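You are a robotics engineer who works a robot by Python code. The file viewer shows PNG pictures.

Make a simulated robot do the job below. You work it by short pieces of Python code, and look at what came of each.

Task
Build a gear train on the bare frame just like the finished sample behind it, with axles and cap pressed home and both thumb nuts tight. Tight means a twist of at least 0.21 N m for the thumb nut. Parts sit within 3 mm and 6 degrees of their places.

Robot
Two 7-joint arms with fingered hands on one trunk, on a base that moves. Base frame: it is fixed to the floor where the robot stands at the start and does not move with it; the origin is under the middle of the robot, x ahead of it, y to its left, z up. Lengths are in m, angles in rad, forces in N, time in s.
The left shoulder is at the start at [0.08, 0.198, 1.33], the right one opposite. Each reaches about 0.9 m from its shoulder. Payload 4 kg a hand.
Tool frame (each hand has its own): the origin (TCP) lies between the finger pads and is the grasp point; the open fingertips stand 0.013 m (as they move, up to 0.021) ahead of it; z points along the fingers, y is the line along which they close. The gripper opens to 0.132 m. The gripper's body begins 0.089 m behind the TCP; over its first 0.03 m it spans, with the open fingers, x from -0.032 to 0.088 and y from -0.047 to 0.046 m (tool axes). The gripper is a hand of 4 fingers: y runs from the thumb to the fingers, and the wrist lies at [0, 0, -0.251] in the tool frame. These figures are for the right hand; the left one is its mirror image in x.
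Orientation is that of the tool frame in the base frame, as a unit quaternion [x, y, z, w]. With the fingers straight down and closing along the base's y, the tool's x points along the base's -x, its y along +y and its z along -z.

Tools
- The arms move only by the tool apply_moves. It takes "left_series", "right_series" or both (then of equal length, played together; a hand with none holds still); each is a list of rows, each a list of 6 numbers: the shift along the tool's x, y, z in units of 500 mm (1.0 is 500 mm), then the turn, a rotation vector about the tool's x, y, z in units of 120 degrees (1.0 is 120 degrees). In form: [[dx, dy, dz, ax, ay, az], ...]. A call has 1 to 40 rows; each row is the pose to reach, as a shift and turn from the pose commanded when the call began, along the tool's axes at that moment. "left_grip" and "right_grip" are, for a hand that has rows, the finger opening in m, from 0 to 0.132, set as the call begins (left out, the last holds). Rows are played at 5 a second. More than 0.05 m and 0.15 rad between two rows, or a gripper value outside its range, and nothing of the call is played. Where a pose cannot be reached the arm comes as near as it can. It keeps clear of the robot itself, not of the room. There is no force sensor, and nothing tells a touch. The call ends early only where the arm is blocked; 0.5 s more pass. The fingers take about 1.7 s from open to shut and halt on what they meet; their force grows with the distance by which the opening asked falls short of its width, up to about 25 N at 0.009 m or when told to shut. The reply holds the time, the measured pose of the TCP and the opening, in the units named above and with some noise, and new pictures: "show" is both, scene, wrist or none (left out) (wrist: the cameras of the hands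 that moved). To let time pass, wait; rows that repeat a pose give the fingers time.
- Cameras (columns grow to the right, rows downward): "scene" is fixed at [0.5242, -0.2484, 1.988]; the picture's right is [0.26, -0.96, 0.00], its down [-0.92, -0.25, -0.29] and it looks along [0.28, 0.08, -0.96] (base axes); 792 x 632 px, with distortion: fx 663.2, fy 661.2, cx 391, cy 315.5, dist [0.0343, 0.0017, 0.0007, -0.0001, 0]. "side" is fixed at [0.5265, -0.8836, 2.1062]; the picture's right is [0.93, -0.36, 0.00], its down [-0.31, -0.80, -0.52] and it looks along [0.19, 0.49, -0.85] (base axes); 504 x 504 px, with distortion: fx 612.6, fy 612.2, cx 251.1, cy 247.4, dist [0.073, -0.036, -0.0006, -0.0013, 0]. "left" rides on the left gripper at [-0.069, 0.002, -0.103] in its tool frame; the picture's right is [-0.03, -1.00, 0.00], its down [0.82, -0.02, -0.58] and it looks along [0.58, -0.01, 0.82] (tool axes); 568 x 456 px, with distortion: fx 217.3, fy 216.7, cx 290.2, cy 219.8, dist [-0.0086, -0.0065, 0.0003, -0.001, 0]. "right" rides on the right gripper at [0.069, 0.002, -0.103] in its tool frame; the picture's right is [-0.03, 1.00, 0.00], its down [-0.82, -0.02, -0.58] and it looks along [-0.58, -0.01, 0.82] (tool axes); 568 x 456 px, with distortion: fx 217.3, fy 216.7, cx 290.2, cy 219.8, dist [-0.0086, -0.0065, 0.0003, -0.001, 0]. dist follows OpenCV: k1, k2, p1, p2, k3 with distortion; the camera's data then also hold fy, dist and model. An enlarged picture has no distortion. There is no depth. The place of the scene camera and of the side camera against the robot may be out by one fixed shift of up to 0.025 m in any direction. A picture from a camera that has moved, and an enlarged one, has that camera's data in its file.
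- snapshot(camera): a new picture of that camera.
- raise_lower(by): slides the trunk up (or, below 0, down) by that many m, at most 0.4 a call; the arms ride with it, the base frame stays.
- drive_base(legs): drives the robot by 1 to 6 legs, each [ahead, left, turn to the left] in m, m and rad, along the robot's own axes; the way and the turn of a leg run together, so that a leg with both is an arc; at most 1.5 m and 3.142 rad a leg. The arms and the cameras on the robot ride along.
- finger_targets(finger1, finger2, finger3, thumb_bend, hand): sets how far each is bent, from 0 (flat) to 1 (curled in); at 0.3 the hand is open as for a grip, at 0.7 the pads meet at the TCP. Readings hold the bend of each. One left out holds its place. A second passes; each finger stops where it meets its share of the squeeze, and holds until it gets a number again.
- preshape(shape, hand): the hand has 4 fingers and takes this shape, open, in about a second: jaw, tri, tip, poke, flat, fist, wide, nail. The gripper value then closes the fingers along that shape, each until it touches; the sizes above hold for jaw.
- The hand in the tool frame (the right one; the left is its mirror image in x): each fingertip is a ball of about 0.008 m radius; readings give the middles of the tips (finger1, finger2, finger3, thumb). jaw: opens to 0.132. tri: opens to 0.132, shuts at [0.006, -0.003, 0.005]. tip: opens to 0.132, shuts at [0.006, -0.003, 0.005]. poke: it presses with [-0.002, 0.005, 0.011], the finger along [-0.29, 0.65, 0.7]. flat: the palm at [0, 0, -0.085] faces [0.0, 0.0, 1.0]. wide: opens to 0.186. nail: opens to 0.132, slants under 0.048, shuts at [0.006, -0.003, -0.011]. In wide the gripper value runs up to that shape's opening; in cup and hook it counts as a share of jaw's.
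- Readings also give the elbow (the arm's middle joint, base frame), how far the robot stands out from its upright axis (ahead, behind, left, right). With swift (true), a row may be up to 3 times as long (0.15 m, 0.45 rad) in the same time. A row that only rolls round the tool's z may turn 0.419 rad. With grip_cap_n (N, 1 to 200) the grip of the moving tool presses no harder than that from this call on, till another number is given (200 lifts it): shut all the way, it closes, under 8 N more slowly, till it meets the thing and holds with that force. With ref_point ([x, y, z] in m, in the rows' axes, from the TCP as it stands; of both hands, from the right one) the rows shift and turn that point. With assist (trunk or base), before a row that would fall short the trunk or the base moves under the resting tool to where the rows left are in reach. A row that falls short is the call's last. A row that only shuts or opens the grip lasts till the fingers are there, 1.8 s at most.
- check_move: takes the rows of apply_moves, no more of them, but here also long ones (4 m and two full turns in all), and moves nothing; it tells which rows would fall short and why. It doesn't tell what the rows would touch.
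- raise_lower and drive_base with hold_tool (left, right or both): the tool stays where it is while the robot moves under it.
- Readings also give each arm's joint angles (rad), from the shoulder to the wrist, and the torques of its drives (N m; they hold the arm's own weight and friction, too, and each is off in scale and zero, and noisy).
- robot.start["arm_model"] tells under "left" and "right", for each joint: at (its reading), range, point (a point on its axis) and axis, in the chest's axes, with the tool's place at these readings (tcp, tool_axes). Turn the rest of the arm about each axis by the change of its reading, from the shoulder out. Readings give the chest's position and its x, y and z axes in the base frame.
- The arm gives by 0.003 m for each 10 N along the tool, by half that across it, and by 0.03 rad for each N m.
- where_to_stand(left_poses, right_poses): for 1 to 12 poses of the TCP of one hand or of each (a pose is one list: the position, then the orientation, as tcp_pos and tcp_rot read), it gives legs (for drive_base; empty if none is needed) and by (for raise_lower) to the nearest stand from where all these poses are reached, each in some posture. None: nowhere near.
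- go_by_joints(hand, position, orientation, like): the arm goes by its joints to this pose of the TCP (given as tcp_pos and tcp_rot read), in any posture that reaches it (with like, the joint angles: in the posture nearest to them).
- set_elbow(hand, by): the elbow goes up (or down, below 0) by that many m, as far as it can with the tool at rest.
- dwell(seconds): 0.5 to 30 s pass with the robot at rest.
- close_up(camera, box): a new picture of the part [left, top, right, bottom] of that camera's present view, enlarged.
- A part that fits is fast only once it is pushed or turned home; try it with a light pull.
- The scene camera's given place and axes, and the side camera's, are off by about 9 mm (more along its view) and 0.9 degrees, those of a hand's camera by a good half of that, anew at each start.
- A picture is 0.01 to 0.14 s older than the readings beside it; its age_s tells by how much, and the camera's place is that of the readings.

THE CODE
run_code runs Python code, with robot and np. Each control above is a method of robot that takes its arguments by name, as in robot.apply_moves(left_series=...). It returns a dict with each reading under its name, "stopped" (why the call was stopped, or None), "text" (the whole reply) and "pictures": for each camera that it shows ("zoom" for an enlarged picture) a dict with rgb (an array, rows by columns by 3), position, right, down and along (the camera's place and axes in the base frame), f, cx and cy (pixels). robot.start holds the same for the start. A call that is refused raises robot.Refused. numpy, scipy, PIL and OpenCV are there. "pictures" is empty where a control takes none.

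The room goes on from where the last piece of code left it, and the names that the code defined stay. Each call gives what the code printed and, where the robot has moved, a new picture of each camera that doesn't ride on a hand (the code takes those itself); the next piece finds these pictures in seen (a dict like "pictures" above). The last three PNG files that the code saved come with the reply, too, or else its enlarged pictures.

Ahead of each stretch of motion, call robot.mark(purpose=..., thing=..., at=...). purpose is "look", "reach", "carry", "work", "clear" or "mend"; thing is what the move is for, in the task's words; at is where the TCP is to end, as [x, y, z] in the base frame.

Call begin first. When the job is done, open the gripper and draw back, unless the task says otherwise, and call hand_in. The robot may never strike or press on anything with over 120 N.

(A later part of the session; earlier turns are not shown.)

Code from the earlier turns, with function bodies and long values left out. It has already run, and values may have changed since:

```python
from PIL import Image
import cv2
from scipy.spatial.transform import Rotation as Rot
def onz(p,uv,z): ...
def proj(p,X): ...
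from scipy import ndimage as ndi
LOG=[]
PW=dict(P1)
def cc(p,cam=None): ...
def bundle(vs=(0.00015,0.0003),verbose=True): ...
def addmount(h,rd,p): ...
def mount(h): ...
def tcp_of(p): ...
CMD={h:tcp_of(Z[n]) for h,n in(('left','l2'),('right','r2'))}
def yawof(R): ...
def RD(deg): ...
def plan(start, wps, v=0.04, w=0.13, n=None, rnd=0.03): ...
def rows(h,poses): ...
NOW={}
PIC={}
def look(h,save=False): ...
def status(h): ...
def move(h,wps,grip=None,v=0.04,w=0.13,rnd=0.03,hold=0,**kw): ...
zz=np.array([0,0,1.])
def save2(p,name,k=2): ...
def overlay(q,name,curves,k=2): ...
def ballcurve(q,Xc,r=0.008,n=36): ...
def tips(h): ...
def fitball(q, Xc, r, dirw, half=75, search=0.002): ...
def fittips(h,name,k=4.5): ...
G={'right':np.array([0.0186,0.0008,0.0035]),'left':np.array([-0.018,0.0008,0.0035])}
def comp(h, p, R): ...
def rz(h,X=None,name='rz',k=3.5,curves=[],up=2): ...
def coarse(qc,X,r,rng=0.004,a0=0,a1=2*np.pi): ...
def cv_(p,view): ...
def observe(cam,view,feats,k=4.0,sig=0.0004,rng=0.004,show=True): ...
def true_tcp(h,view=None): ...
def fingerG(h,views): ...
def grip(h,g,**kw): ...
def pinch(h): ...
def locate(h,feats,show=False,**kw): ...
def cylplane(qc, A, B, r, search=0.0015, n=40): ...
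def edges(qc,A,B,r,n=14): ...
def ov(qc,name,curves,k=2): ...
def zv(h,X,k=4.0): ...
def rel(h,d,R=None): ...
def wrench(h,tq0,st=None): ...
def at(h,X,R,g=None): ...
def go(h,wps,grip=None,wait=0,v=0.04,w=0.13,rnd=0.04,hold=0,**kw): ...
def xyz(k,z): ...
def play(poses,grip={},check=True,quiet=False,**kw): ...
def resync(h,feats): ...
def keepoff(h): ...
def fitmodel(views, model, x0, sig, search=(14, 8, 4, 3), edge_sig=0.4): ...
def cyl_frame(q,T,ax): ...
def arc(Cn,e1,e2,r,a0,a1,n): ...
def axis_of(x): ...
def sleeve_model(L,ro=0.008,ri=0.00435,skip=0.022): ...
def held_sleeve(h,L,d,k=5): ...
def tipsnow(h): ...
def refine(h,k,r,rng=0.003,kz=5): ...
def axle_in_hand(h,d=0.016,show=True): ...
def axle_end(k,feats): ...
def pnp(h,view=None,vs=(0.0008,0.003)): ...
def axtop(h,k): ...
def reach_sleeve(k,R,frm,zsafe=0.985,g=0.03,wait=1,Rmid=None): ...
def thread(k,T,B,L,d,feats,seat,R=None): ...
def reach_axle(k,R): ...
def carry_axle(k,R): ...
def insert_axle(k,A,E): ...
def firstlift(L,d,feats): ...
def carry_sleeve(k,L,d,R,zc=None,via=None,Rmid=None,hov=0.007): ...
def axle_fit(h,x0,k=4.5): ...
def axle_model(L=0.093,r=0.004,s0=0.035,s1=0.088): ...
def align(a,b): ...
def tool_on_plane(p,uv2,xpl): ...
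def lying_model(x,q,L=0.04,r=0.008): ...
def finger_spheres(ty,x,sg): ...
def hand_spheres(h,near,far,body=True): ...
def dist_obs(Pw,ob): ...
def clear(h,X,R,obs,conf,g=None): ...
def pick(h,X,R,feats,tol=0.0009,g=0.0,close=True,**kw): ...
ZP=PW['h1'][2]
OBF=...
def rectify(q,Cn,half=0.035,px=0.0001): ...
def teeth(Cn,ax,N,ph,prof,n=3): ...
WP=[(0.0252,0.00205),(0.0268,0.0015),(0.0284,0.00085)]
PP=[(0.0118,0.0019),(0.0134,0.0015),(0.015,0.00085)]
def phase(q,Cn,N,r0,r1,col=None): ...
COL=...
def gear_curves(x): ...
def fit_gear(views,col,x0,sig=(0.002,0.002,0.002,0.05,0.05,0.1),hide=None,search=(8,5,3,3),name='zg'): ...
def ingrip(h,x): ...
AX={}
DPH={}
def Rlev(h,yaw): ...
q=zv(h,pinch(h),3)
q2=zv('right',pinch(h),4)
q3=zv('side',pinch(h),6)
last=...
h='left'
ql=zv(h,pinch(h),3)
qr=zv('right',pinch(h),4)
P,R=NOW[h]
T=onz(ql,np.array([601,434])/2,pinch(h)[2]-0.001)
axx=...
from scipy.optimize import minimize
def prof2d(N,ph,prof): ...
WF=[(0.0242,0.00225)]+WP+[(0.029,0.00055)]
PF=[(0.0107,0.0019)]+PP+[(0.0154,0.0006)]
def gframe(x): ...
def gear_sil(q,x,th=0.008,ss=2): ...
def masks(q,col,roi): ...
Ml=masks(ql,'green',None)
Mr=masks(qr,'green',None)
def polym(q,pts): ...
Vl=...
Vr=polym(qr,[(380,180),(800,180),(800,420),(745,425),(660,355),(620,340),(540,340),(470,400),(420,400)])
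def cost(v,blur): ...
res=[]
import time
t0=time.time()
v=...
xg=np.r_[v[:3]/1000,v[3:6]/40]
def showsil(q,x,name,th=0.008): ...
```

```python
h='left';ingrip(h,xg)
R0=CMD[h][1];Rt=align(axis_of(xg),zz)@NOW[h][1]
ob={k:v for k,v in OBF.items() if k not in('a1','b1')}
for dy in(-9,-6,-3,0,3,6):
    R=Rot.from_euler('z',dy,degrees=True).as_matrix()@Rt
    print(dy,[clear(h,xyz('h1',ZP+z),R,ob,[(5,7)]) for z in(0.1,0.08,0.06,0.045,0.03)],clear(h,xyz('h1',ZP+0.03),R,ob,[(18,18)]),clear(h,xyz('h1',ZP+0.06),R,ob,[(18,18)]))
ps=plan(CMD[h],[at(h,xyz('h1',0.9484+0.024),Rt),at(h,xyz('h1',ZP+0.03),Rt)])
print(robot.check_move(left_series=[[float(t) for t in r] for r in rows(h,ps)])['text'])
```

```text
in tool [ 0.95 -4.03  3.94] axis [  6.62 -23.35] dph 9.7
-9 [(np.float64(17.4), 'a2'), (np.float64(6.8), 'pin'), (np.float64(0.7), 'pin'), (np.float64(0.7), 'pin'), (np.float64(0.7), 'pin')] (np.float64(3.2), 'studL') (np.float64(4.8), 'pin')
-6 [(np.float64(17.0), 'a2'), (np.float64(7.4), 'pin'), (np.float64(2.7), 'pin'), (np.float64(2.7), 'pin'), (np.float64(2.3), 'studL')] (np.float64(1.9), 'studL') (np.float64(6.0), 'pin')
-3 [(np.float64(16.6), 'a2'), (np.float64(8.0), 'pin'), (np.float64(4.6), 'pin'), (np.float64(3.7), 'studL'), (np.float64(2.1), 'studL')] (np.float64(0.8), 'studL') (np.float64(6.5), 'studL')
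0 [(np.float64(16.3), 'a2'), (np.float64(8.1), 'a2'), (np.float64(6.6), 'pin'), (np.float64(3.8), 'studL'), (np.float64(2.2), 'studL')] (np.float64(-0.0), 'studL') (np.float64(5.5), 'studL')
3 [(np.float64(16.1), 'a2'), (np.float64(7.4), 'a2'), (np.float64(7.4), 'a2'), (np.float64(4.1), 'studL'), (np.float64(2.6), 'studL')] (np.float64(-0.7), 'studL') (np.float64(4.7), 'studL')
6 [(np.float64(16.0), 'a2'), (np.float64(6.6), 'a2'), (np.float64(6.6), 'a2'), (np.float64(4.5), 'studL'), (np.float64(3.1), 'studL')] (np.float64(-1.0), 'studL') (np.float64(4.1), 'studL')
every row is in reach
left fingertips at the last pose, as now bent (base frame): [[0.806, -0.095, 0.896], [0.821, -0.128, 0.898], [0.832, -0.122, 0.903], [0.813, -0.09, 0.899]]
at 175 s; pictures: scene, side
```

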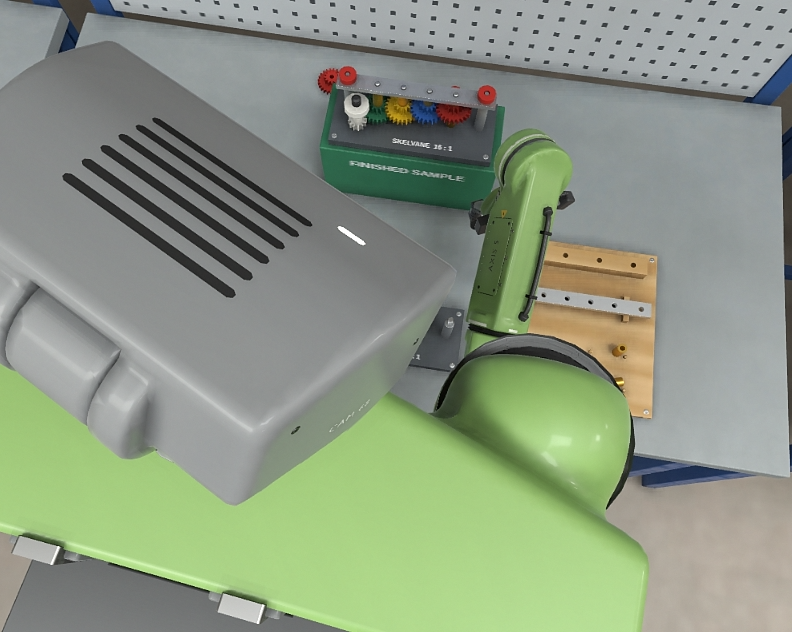

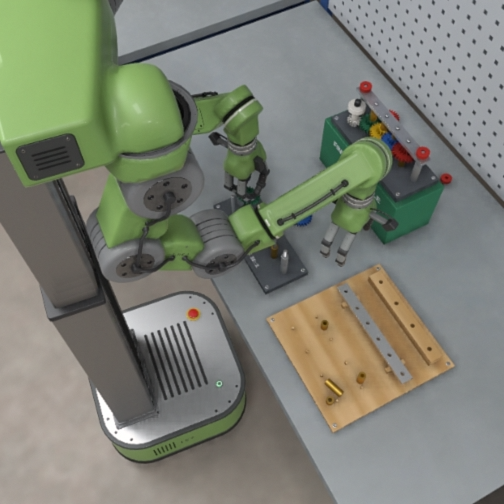

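```python
h='left';Rt=Rot.from_euler('z',-4.5,degrees=True).as_matrix()@Rt
robot.mark(purpose='mend',thing='green gear',at=list(at(h,xyz('h1',0.9484+0.025),Rt)[0]))
go(h,[at(h,xyz('h1',0.9484+0.025),Rt)],w=0.11);tipsnow(h)
locate(h,['f_sFL','f_sBL','postL','f_sBR','br1','br6','br3','pin'],show=False);keepoff(h)
look('right');locate('right',['f_sBR','f_sBL','blue','br1','br2','sB','b_sBL'])
ql=zv(h,pinch(h),3);qr=zv('right',pinch(h),4)
def xheld(h):
    P,R=NOW[h];a=R@AX[h];return np.r_[pinch(h),a[:2]/a[2],np.radians(DPH[h]+yawof(R))]
x0=xheld(h);showsil(ql,x0,'a');showsil(qr,x0,'b');print(x0)
```

```text
left l99 tcp [ 0.8149 -0.1104  0.9756] yaw 292.90 err mm [-4.1 -2.6  0.3] mrad [-5.3 -3.1  0.3] grip 0.0054 q [-1.011, -0.648, 0.559, 2.044, 1.974, 2.175, 0.559] tq [-1.23, 0.83, 6.37, 5.51, -0.57, -0.44, 0.01]
176.5 0.0054 [0.73, 0.71, 0.7, 0.69] [[-18.4, 3.2, 1.5], [18.0, 5.3, 2.7], [18.4, -8.2, 3.6], [-19.0, -5.6, 2.2]]
Traceback (most recent call last):
  File "code98", line 5, in <module>
    locate(h,['f_sFL','f_sBL','postL','f_sBR','br1','br6','br3','pin'],show=False);keepoff(h)
    ~~~~~~^^^^^^^^^^^^^^^^^^^^^^^^^^^^^^^^^^^^^^^^^^^^^^^^^^^^^^^^^^^^^^^^^^^^^^^^
  File "code28", line 12, in locate
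    observe(h,PIC[h]['name'],feats,show=show,**kw);pnp(h);P,R=true_tcp(h);NOW[h]=(P,R);print('true',P,'yaw %.2f'%yawof(R),'tilt',(R[:2,2]*1000).round(1))
    ~~~~~~~^^^^^^^^^^^^^^^^^^^^^^^^^^^^^^^^^^^^^^^
  File "code24", line 22, in observe
    qc=cc(q);Xf,rf,e=fitcirc(qc,coarse(qc,X,RAD[f],rng),RAD[f],search=0.0007);uv=proj(qc,Xf)[0]
                                            ~~~^^^
KeyError: 'pin'
at 177 s; pictures: scene, side, 962_zoom.png, 963_zoom.png, 964_zoom.png
```

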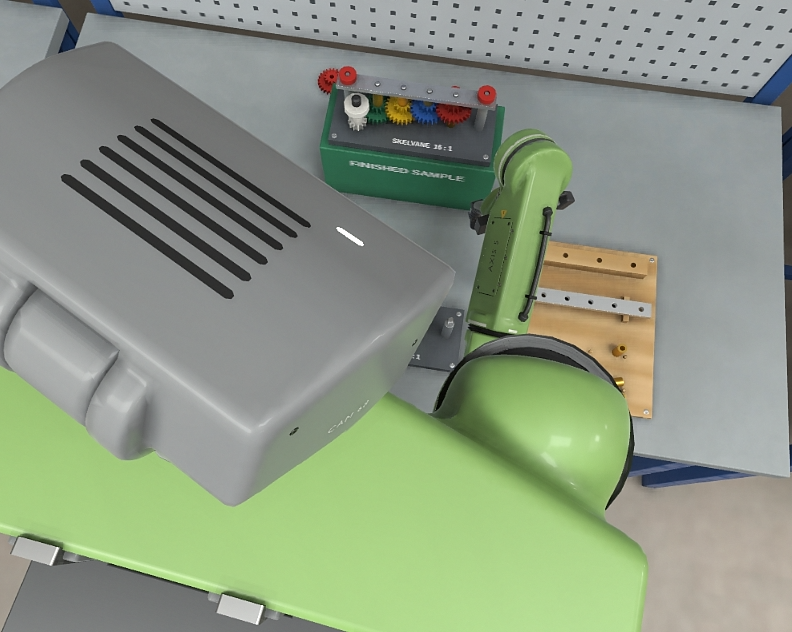

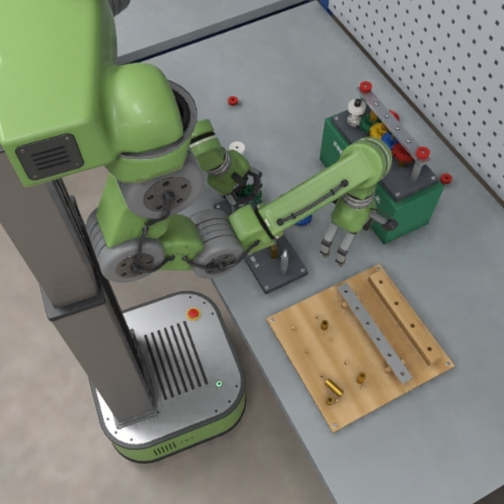

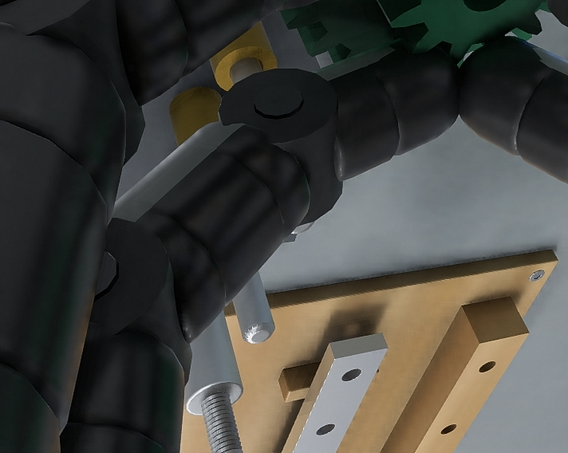

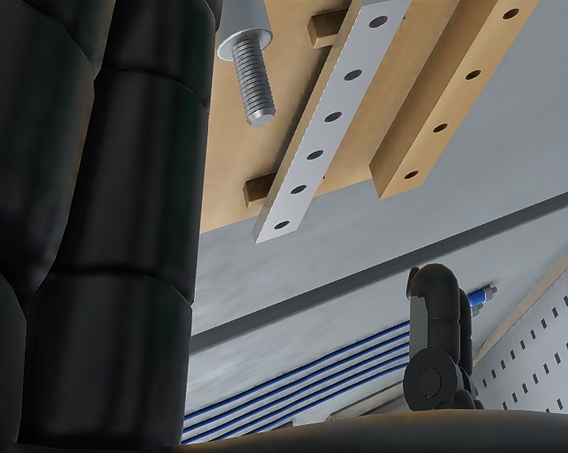

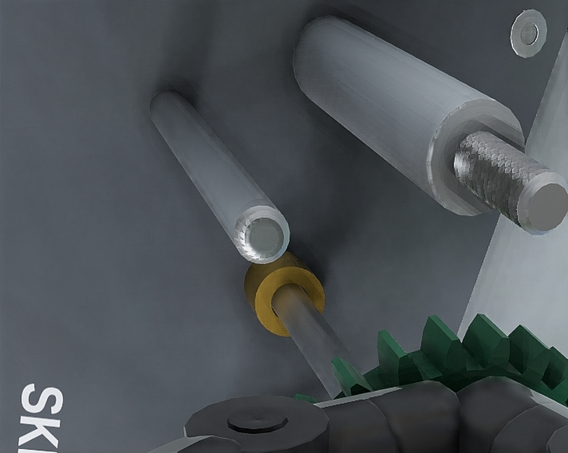

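```python
h='left'
locate(h,['f_sFL','f_sBL','postL','br1','br6','br3','postR','t4'],show=False);keepoff(h)
look('right');locate('right',['f_sBR','f_sBL','blue','br1','br2','sB','b_sBL'])
ql=zv(h,pinch(h),3);qr=zv('right',pinch(h),4)
def xheld(h):
    P,R=NOW[h];a=R@AX[h];return np.r_[pinch(h),a[:2]/a[2],np.radians(DPH[h]+yawof(R))]
x0=xheld(h);showsil(ql,x0,'a');showsil(qr,x0,'b');print(x0,(x0[:3]-0.02*axis_of(x0)-PW['t1'])*1000)
```

```text
{'f_sFL': (-2.1, -2.3), 'f_sBL': (-2.4, -2.3), 'postL': (-3.0, -2.3), 'postR': (-2.8, -0.5), 't4': (-2.3, -2.4)}
drop t4
pnp l99 4 [ 3.7  -0.86 -0.3   1.15 -3.52 -1.64] res 1.4
true [ 0.8173 -0.1081  0.9765] yaw 292.89 tilt [418.1  57.2]
{'f_sBR': (-1.3, -1.6), 'f_sBL': (-1.6, -0.6), 'blue': (-1.3, -1.4), 'br1': (-1.2, -1.7), 'br2': (-1.1, -1.8), 'sB': (-1.2, -1.9), 'b_sBL': (-1.1, -1.6)}
pnp r100 7 [-1.53  0.83  0.89  1.39 -1.33 -0.25] res 0.7
true [ 0.9604 -0.3199  1.0012] yaw 304.03 tilt [ 3.2 -0.2]
[ 0.8226 -0.1071  0.9747  0.0009  0.0056  0.0452] [1.0913 1.0562 6.2829]
at 177 s; pictures: a.png, b.png
```

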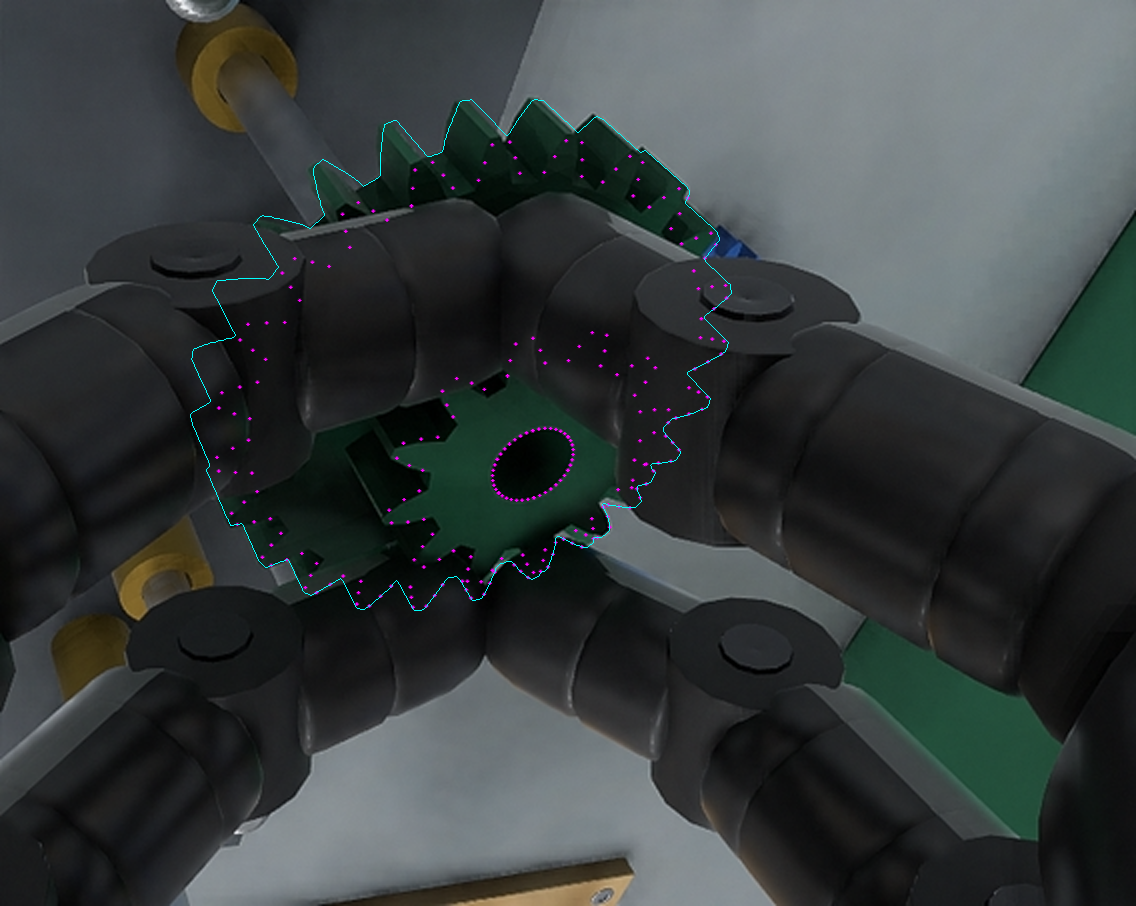

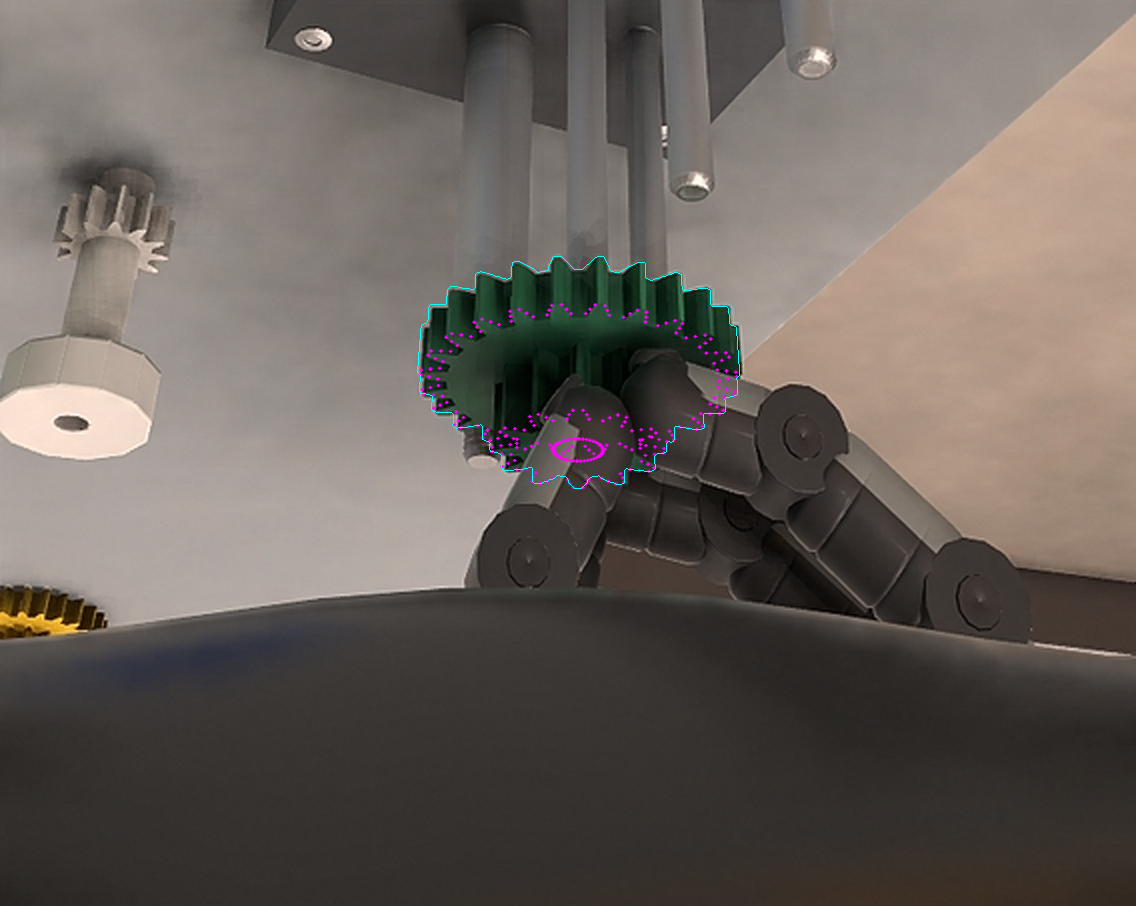

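```python
h='left';R=CMD[h][1]
print([clear(h,xyz('h1',ZP+z),R,{'a1':OBF['a1']},[(5,7)]) for z in(0.08,0.06,0.045,0.03)],[clear(h,xyz('h1',ZP+z),R,{k:v for k,v in OBF.items() if k!='b1'},[(t,t)]) for t in (8,11,14,17) for z in(0.031,0.05)])
robot.mark(purpose='carry',thing='green gear',at=list(at(h,xyz('h1',ZP+0.031),R)[0]))
B=x0[:3]-0.02*axis_of(x0);e=(PW['t1']-B)*[0.9,0.9,0];g=B[2]-PW['t1'][2]
play({h:[rel(h,e-(g-0.004)*zz),rel(h,e-(g-0.001)*zz),rel(h,e-(g+0.003)*zz),rel(h,e-(g+0.009)*zz)]});tipsnow(h)
locate(h,['f_sFL','f_sBL','postL','br1','br6','br3','postR'],show=False);keepoff(h)
look('right');locate('right',['f_sBR','f_sBL','blue','br1','br2','sB','b_sBL'])
ql=zv(h,pinch(h),3);qr=zv('right',pinch(h),4)
x0=xheld(h);showsil(ql,x0,'a');showsil(qr,x0,'b');print(x0,(x0[:3]-0.02*axis_of(x0)-PW['t1'])*1000)
```

```text
[(np.float64(5.9), 'a1'), (np.float64(2.4), 'a1'), (np.float64(1.1), 'a1'), (np.float64(0.8), 'a1')] [(np.float64(1.5), 'a1'), (np.float64(1.5), 'a1'), (np.float64(1.5), 'studL'), (np.float64(3.1), 'a1'), (np.float64(1.4), 'studL'), (np.float64(3.7), 'postL'), (np.float64(1.3), 'studL'), (np.float64(4.4), 'postL')]
left l101 tcp [ 0.8154 -0.1094  0.9612] yaw 292.93 err mm [-2.6 -0.7  1.2] mrad [-5.6 -0.8  0.6] grip 0.0054 q [-1.014, -0.632, 0.511, 2.03, 2.014, 2.114, 0.618] tq [-0.24, 0.67, 6.13, 5.51, -0.44, -0.4, 0.04]
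177.7 0.0054 [0.73, 0.71, 0.7, 0.69] [[-18.4, 3.2, 1.5], [18.0, 5.3, 2.7], [18.4, -8.2, 3.6], [-19.0, -5.6, 2.2]]
{'f_sFL': (-0.6, -0.4), 'f_sBL': (-0.2, -0.5), 'postL': (-0.3, -0.5)}
pnp l101 3 [ 0.82 -0.5   0.76  1.67 -1.18 -1.43] res 0.5
true [ 0.8163 -0.109   0.9605] yaw 293.00 tilt [417.5  58.4]
{'f_sBR': (-1.3, -1.6), 'f_sBL': (-1.7, -0.6), 'blue': (-1.4, -1.3), 'br1': (-1.2, -1.7), 'br2': (-1.1, -1.8), 'sB': (-1.3, -1.9), 'b_sBL': (-1.1, -1.6)}
pnp r102 7 [-1.64  0.75  0.89  1.21 -0.97 -0.04] res 0.7
true [ 0.9605 -0.3201  1.0011] yaw 304.03 tilt [ 2.7 -0.2]
[ 0.8216 -0.108   0.9587  0.0015  0.0052  0.0471] [ 0.0685  0.1841 -9.6748]
at 178 s; pictures: scene, side, a.png, b.png
```

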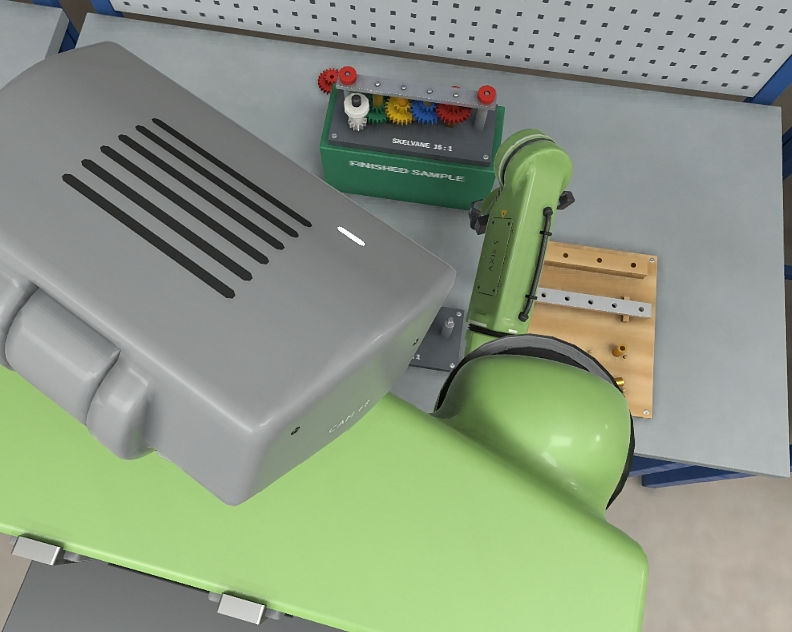

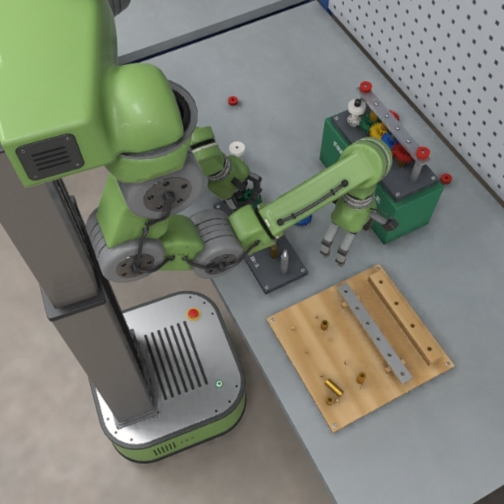

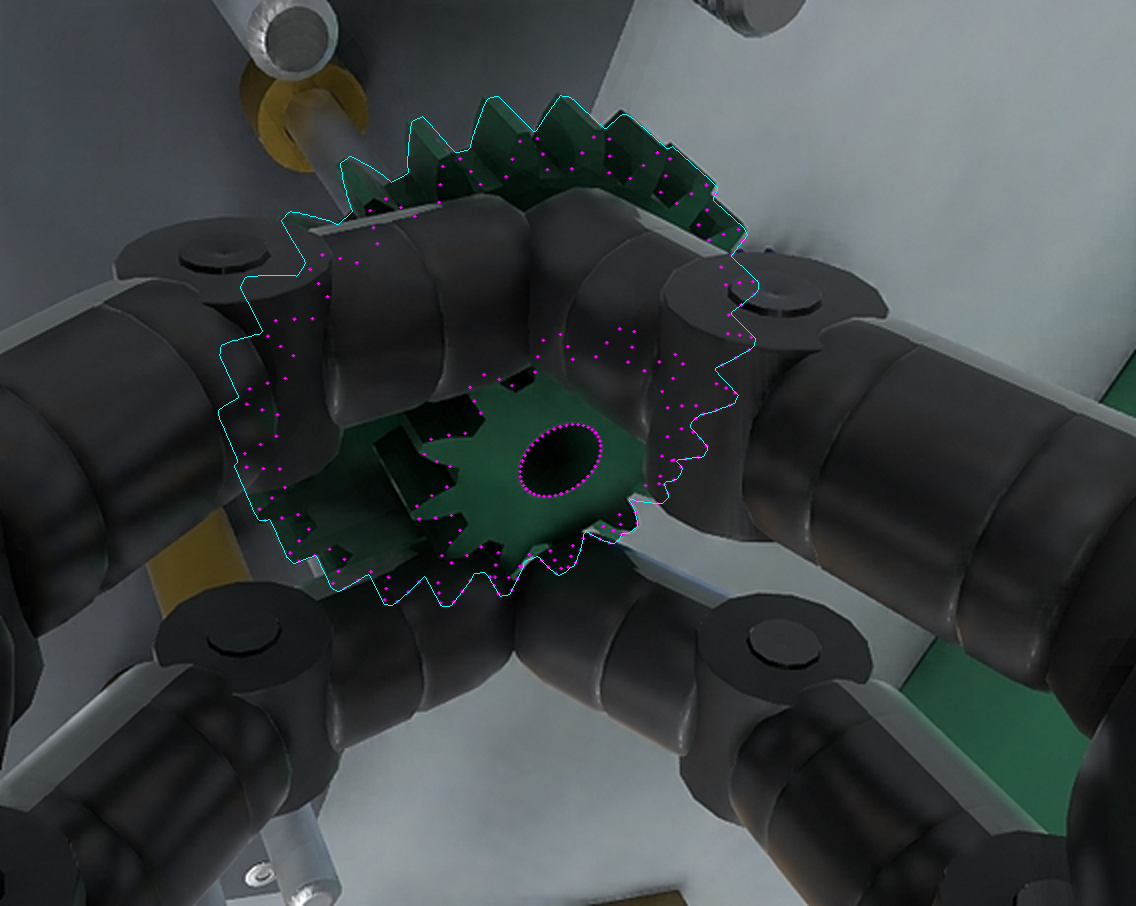

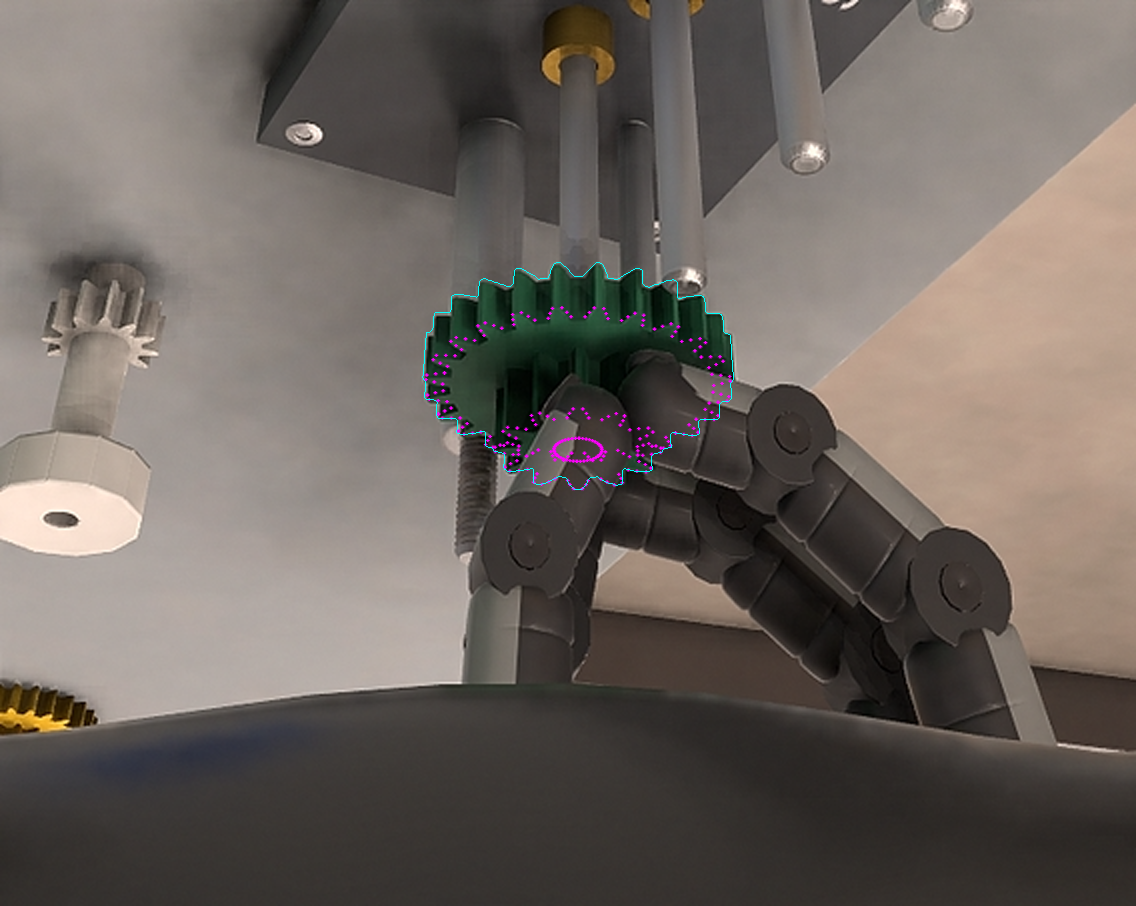

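```python
h='left';dz=pinch(h)[2]-(ZP+0.0335)
go(h,[rel(h,-dz*zz)],v=0.018);tipsnow(h)
locate(h,['f_sFL','f_sBL','br1','br6','br3','postR'],show=False);keepoff(h)
x0=xheld(h);print((x0[:3]-PW['h1'])*1000)
ql=zv(h,pinch(h),3);showsil(ql,x0,'a')
look('right');locate('right',['f_sBR','f_sBL','blue','br1','br2','sB','b_sBL']);qr=zv('right',pinch(h),4);showsil(qr,x0,'b')
```

```text
left l103 tcp [ 0.8158 -0.1101  0.9039] yaw 293.00 err mm [-2.2 -1.4  0.9] mrad [-5.  -1.2  1.8] grip 0.0054 q [-1.009, -0.576, 0.375, 1.946, 2.14, 1.888, 0.798] tq [-0.03, 1.08, 5.81, 5.53, -1.0, -0.61, 0.04]
179.3 0.0054 [0.73, 0.71, 0.7, 0.71] [[-17.7, 4.4, 2.2], [18.0, 5.3, 2.7], [18.4, -8.2, 3.6], [-18.4, -5.0, 2.5]]
{'f_sFL': (-1.3, -0.8), 'f_sBL': (-1.8, -0.8)}
pnp l103 2 [ 1.29 -0.14  0.02  0.04  1.44  1.37] res 0.0
true [ 0.817  -0.1094  0.9044] yaw 292.99 tilt [421.5  59.5]
[ 0.826  -0.1271 34.3128]
{'f_sBR': (-0.8, -1.2), 'blue': (-0.8, -1.0), 'br1': (-0.7, -1.3), 'br2': (-0.7, -1.3), 'sB': (-0.8, -1.4), 'b_sBL': (-0.8, -1.3)}
pnp r104 6 [-0.97  0.96  0.63  1.79 -1.21 -0.77] res 0.6
true [ 0.9602 -0.3202  1.0013] yaw 304.02 tilt [2.2 0.5]
at 179 s; pictures: scene, side, a.png, b.png
```

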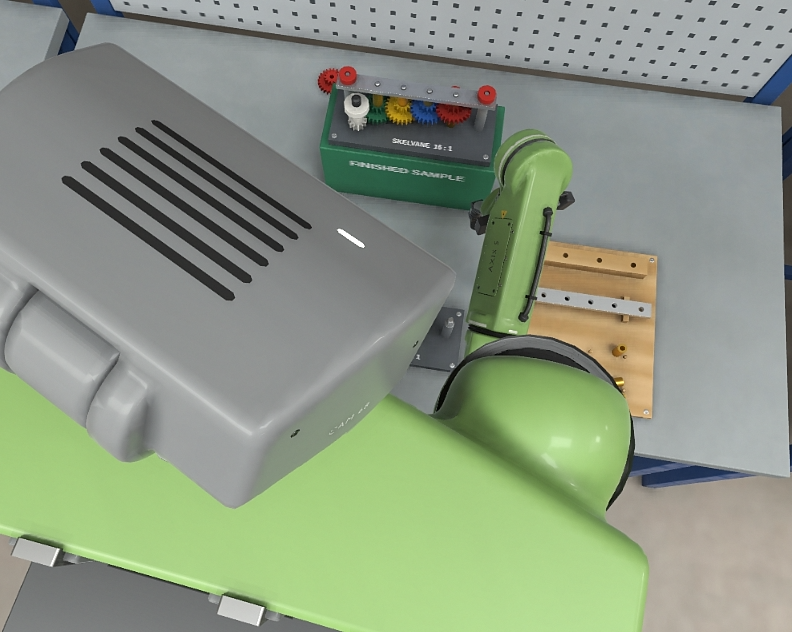

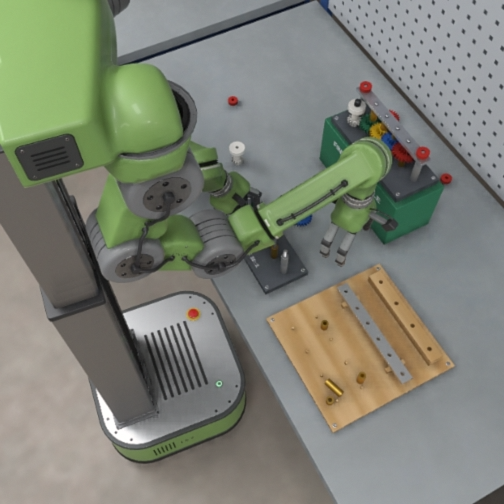

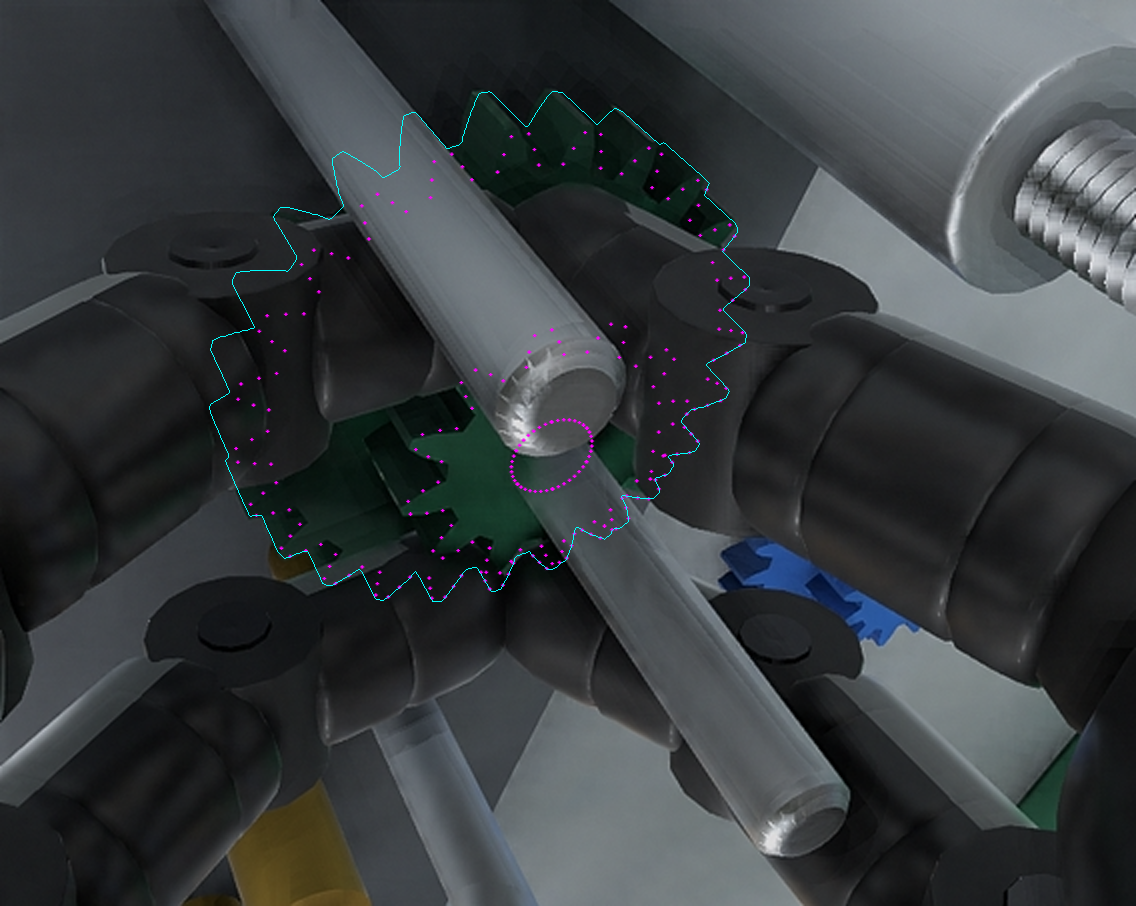

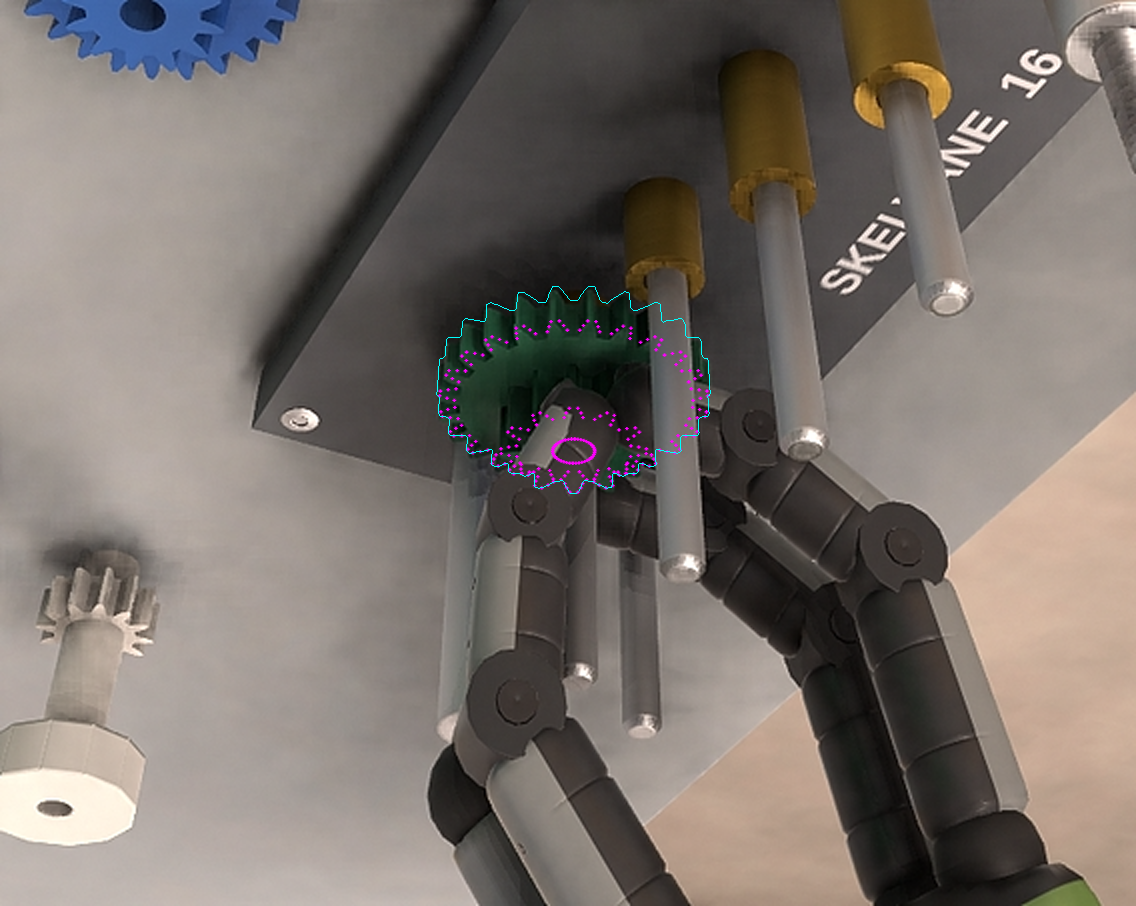

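```python
def obs_with(n,skip=None,white=False):
    ob=dict(OBF)
    for i in range(1,n+1):
        c=PW['h%d'%i];s=ZP+0.01*i
        ob['w%d'%i]=('cyl',c,0.029,s+0.001,s+0.009);ob['p%d'%i]=('cyl',c,0.0154,s+0.009,s+0.02)
    if white:ob['white']=('cyl',PW['pin'],0.02,ZP+0.05,ZP+0.062)
    for k in (skip or []):ob.pop(k,None)
    return ob
GN={'left':np.array([-0.0185,-0.0003,0.002]),'right':np.array([0.0186,0.0005,0.002])}
for h,i in(('left',2),('right',3),('left',4),('right',4)):
    ob=obs_with(i-1,['b%d'%i]);k='h%d'%i;s=ZP+0.01*i+0.02;out=[]
    for yaw in range(150,400,10):
        c=min(clear(h,xyz(k,s+z),RD(yaw),ob,[(22,16),(27,27)],g=GN[h]) for z in(0,0.015,0.03,0.05))
        out.append(f'{yaw}:{c[0]}{c[1]}')
    print(h,i,' '.join(out))
```

```text
left 2 150:-3.3a1 160:0.4a1 170:-6.2a1 180:-11.2a1 190:-11.7a3 200:-7.8a3 210:-1.4a3 220:-1.2a3 230:-7.5a3 240:-7.8a3 250:-11.1a3 260:-8.0a3 270:-1.0a3 280:2.5a3 290:-4.6a3 300:-11.7a3 310:-9.1a3 320:-8.1a3 330:-3.3a3 340:0.5a3 350:-6.2a3 360:-11.2a3 370:-11.7a1 380:-7.8a1 390:-1.3a1
right 3 150:-4.4a4 160:1.3a4 170:-5.0a2 180:-10.6a2 190:-10.5a4 200:-6.9a4 210:-0.1a4 220:-2.5a2 230:-8.9a2 240:-9.3a2 250:-11.3a2 260:-6.6a2 270:0.2a2 280:1.6p2 290:-4.7a2 300:-10.4a2 310:-10.4a2 320:-9.7a2 330:-4.4a2 340:1.3a2 350:-5.0a4 360:-10.6a4 370:-10.5a2 380:-6.9a2 390:-0.1a2
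left 4 150:-3.3a3 160:0.5a3 170:-6.2a3 180:-9.5a3 190:-9.1a3 200:-5.6a3 210:1.2a3 220:-5.3studR 230:-10.9postR 240:-15.5postR 250:-11.4postR 260:-8.2postR 270:-2.4postR 280:0.3postR 290:-6.4postR 300:-10.7postR 310:-14.0postR 320:-12.3postR 330:-6.4studR 340:0.5studR 350:-3.5a3 360:-9.1a3 370:-9.6a3 380:-7.8a3 390:-1.4a3
right 4 150:-8.0studR 160:-0.7studR 170:-5.0a3 180:-8.3a3 190:-8.8a3 200:-6.7a3 210:0.1a3 220:-2.4a3 230:-8.9a3 240:-9.3a3 250:-11.3a3 260:-6.6a3 270:0.2a3 280:1.6p3 290:-4.7a3 300:-10.4a3 310:-10.4a3 320:-9.6a3 330:-4.4a3 340:1.3a3 350:-4.8a3 360:-8.3a3 370:-8.8a3 380:-6.9a3 390:-0.1a3
at 179 s; pictures: none, as the robot has not moved
```

```python
h='left';pn=pinch(h);Rc=CMD[h][1]
robot.mark(purpose='clear',thing='green gear',at=list(CMD[h][0]+0.08*zz))
grip(h,0.018);tipsnow(h)
up=rel(h,0.075*zz)
G[h]=GN[h].copy();Ry=RD(272.3)
robot.mark(purpose='reach',thing='yellow gear',at=list(at(h,PW['yellow'],Ry)[0]))
play({h:plan(CMD[h],[up],v=0.025)})
go(h,[at(h,[0.80,0.03,1.0],RD(285)),at(h,xyz(PW['yellow']-[0,0.04,0],0.95),Ry),at(h,PW['yellow']+0.025*zz,Ry)],grip=0.044,rnd=0.06)
save2(PIC[h],'L',2)
look('right');locate('right',['f_sBR','f_sBL','blue','br1','br2','sB','b_sBL']);qr=zv('right',xyz('h1',ZP+0.03),6)
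xgr=fit_gear([qr],'green',np.r_[xyz('h1',ZP+0.03),0,0,0.047],sig=(0.0005,0.0005,0.001,0.01,0.01,0.1),hide=lambda i:i<6)
```

```text
left l105 tcp [ 0.8161 -0.1102  0.9048] yaw 292.87 err mm [-1.9 -1.5  1.7] mrad [-6.9 -1.4 -0.4] grip 0.0188 q [-1.007, -0.576, 0.375, 1.946, 2.14, 1.888, 0.796] tq [-1.25, 0.78, 5.56, 4.97, -0.38, -0.24, 0.01]
180.4 0.0188 [0.65, 0.64, 0.65, 0.64] [[-18.6, 17.2, 4.3], [17.9, 16.7, 5.2], [18.7, -17.4, 5.3], [-17.6, -17.0, 4.9]]
left l106 tcp [ 0.8153 -0.1102  0.9796] yaw 292.77 err mm [-2.8 -1.5  1.6] mrad [-2.1  2.6 -2.4] grip 0.0181 q [-1.011, -0.642, 0.569, 2.04, 1.96, 2.201, 0.534] tq [-0.38, 1.21, 6.16, 5.0, -0.55, -0.34, 0.02]
CHECK: left hand would fall short: row 7, 8, 9, 10, 11, 12, 13, 14, 15, 16 (row 7: the arm would meet the robot's body; short by 0.012 m and 0.017 rad; another posture of the arm reaches the last pose; with assist the robot looks for a place from which the rows are in reach)
left fingertips at the last pose, as now bent (base frame): [[0.745, 0.373, 0.892], [0.747, 0.337, 0.893], [0.78, 0.338, 0.893], [0.779, 0.374, 0.893]]
Traceback (most recent call last):
  File "code103", line 9, in <module>
    go(h,[at(h,[0.80,0.03,1.0],RD(285)),at(h,xyz(PW['yellow']-[0,0.04,0],0.95),Ry),at(h,PW['yellow']+0.025*zz,Ry)],grip=0.044,rnd=0.06)
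    ~~^^^^^^^^^^^^^^^^^^^^^^^^^^^^^^^^^^^^^^^^^^^^^^^^^^^^^^^^^^^^^^^^^^^^^^^^^^^^^^^^^^^^^^^^^^^^^^^^^^^^^^^^^^^^^^^^^^^^^^^^^^^^^^^^^
  File "code33", line 7, in go
    ps=[CMD[h]]*wait+plan(CMD[h],wps,v,w,rnd=rnd);return play({h:ps+[ps[-1]]*hold},{} if grip is None else {h:grip},**kw)
                                                         ~~~~^^^^^^^^^^^^^^^^^^^^^^^^^^^^^^^^^^^^^^^^^^^^^^^^^^^^^^^^^^^^
  File "code34", line 8, in play
    if 'every row is in reach' not in t:print('CHECK:',t);raise RuntimeError('check')
                                                          ^^^^^^^^^^^^^^^^^^^^^^^^^^^
RuntimeError: check
at 182 s; pictures: scene, side
```

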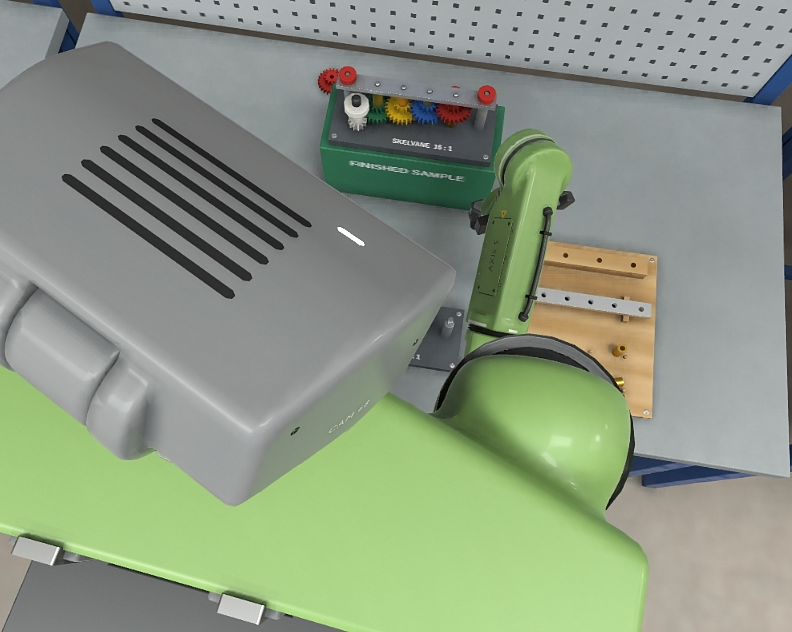

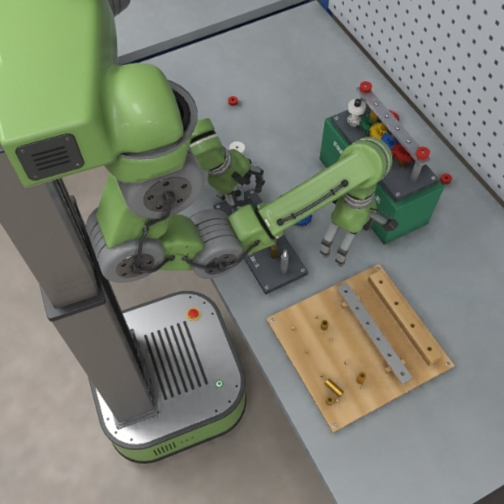

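```python
def chk(h,wps,**kw):
    ps=plan(CMD[h],wps,**kw);t=robot.check_move(**{h+'_series':[[float(t) for t in r] for r in rows(h,ps)]})['text'].split('\n')[0];return len(ps),t
h='left'
for xm,yw in((0.88,272.3),(0.93,272.3),(0.93,242.3),(0.93,302.3)):
    R_=RD(yw);w=[at(h,[xm-0.02,-0.02,1.0],RD(285)),at(h,[xm,0.15,0.98],R_),at(h,xyz(PW['yellow']+[0.04,-0.02,0],0.94),R_),at(h,PW['yellow']+0.025*zz,R_)]
    print(xm,yw,chk(h,w+[at(h,PW['yellow'],R_)],rnd=0.08))
look('right');locate('right',['f_sBR','f_sBL','blue','br1','br2','sB','b_sBL']);qr=zv('right',xyz('h1',ZP+0.03),6)
xgr=fit_gear([qr],'green',np.r_[xyz('h1',ZP+0.03),0,0,0.047],sig=(0.0005,0.0005,0.001,0.01,0.01,0.1),hide=lambda i:i<6)
```

```text
0.88 272.3 (18, 'every row is in reach')
0.93 272.3 (19, 'every row is in reach')
0.93 242.3 (20, 'every row is in reach')
0.93 302.3 (19, 'every row is in reach')
{'f_sBR': (-0.8, -1.1), 'blue': (-0.7, -0.9), 'br1': (-0.7, -1.2), 'br2': (-0.7, -1.3), 'sB': (-0.8, -1.3), 'b_sBL': (-0.7, -1.3)}
pnp r107 6 [-0.81  0.86  0.64  1.63 -1.47 -0.93] res 0.5
true [ 0.9606 -0.3202  1.0012] yaw 304.01 tilt [1.8 0.7]
green top [ 0.8215 -0.1083  0.8971] tilt deg [0.04 0.19] phase 8.6 res 0.23 [48]
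at 182 s; pictures: scene, side, zg0.png
```

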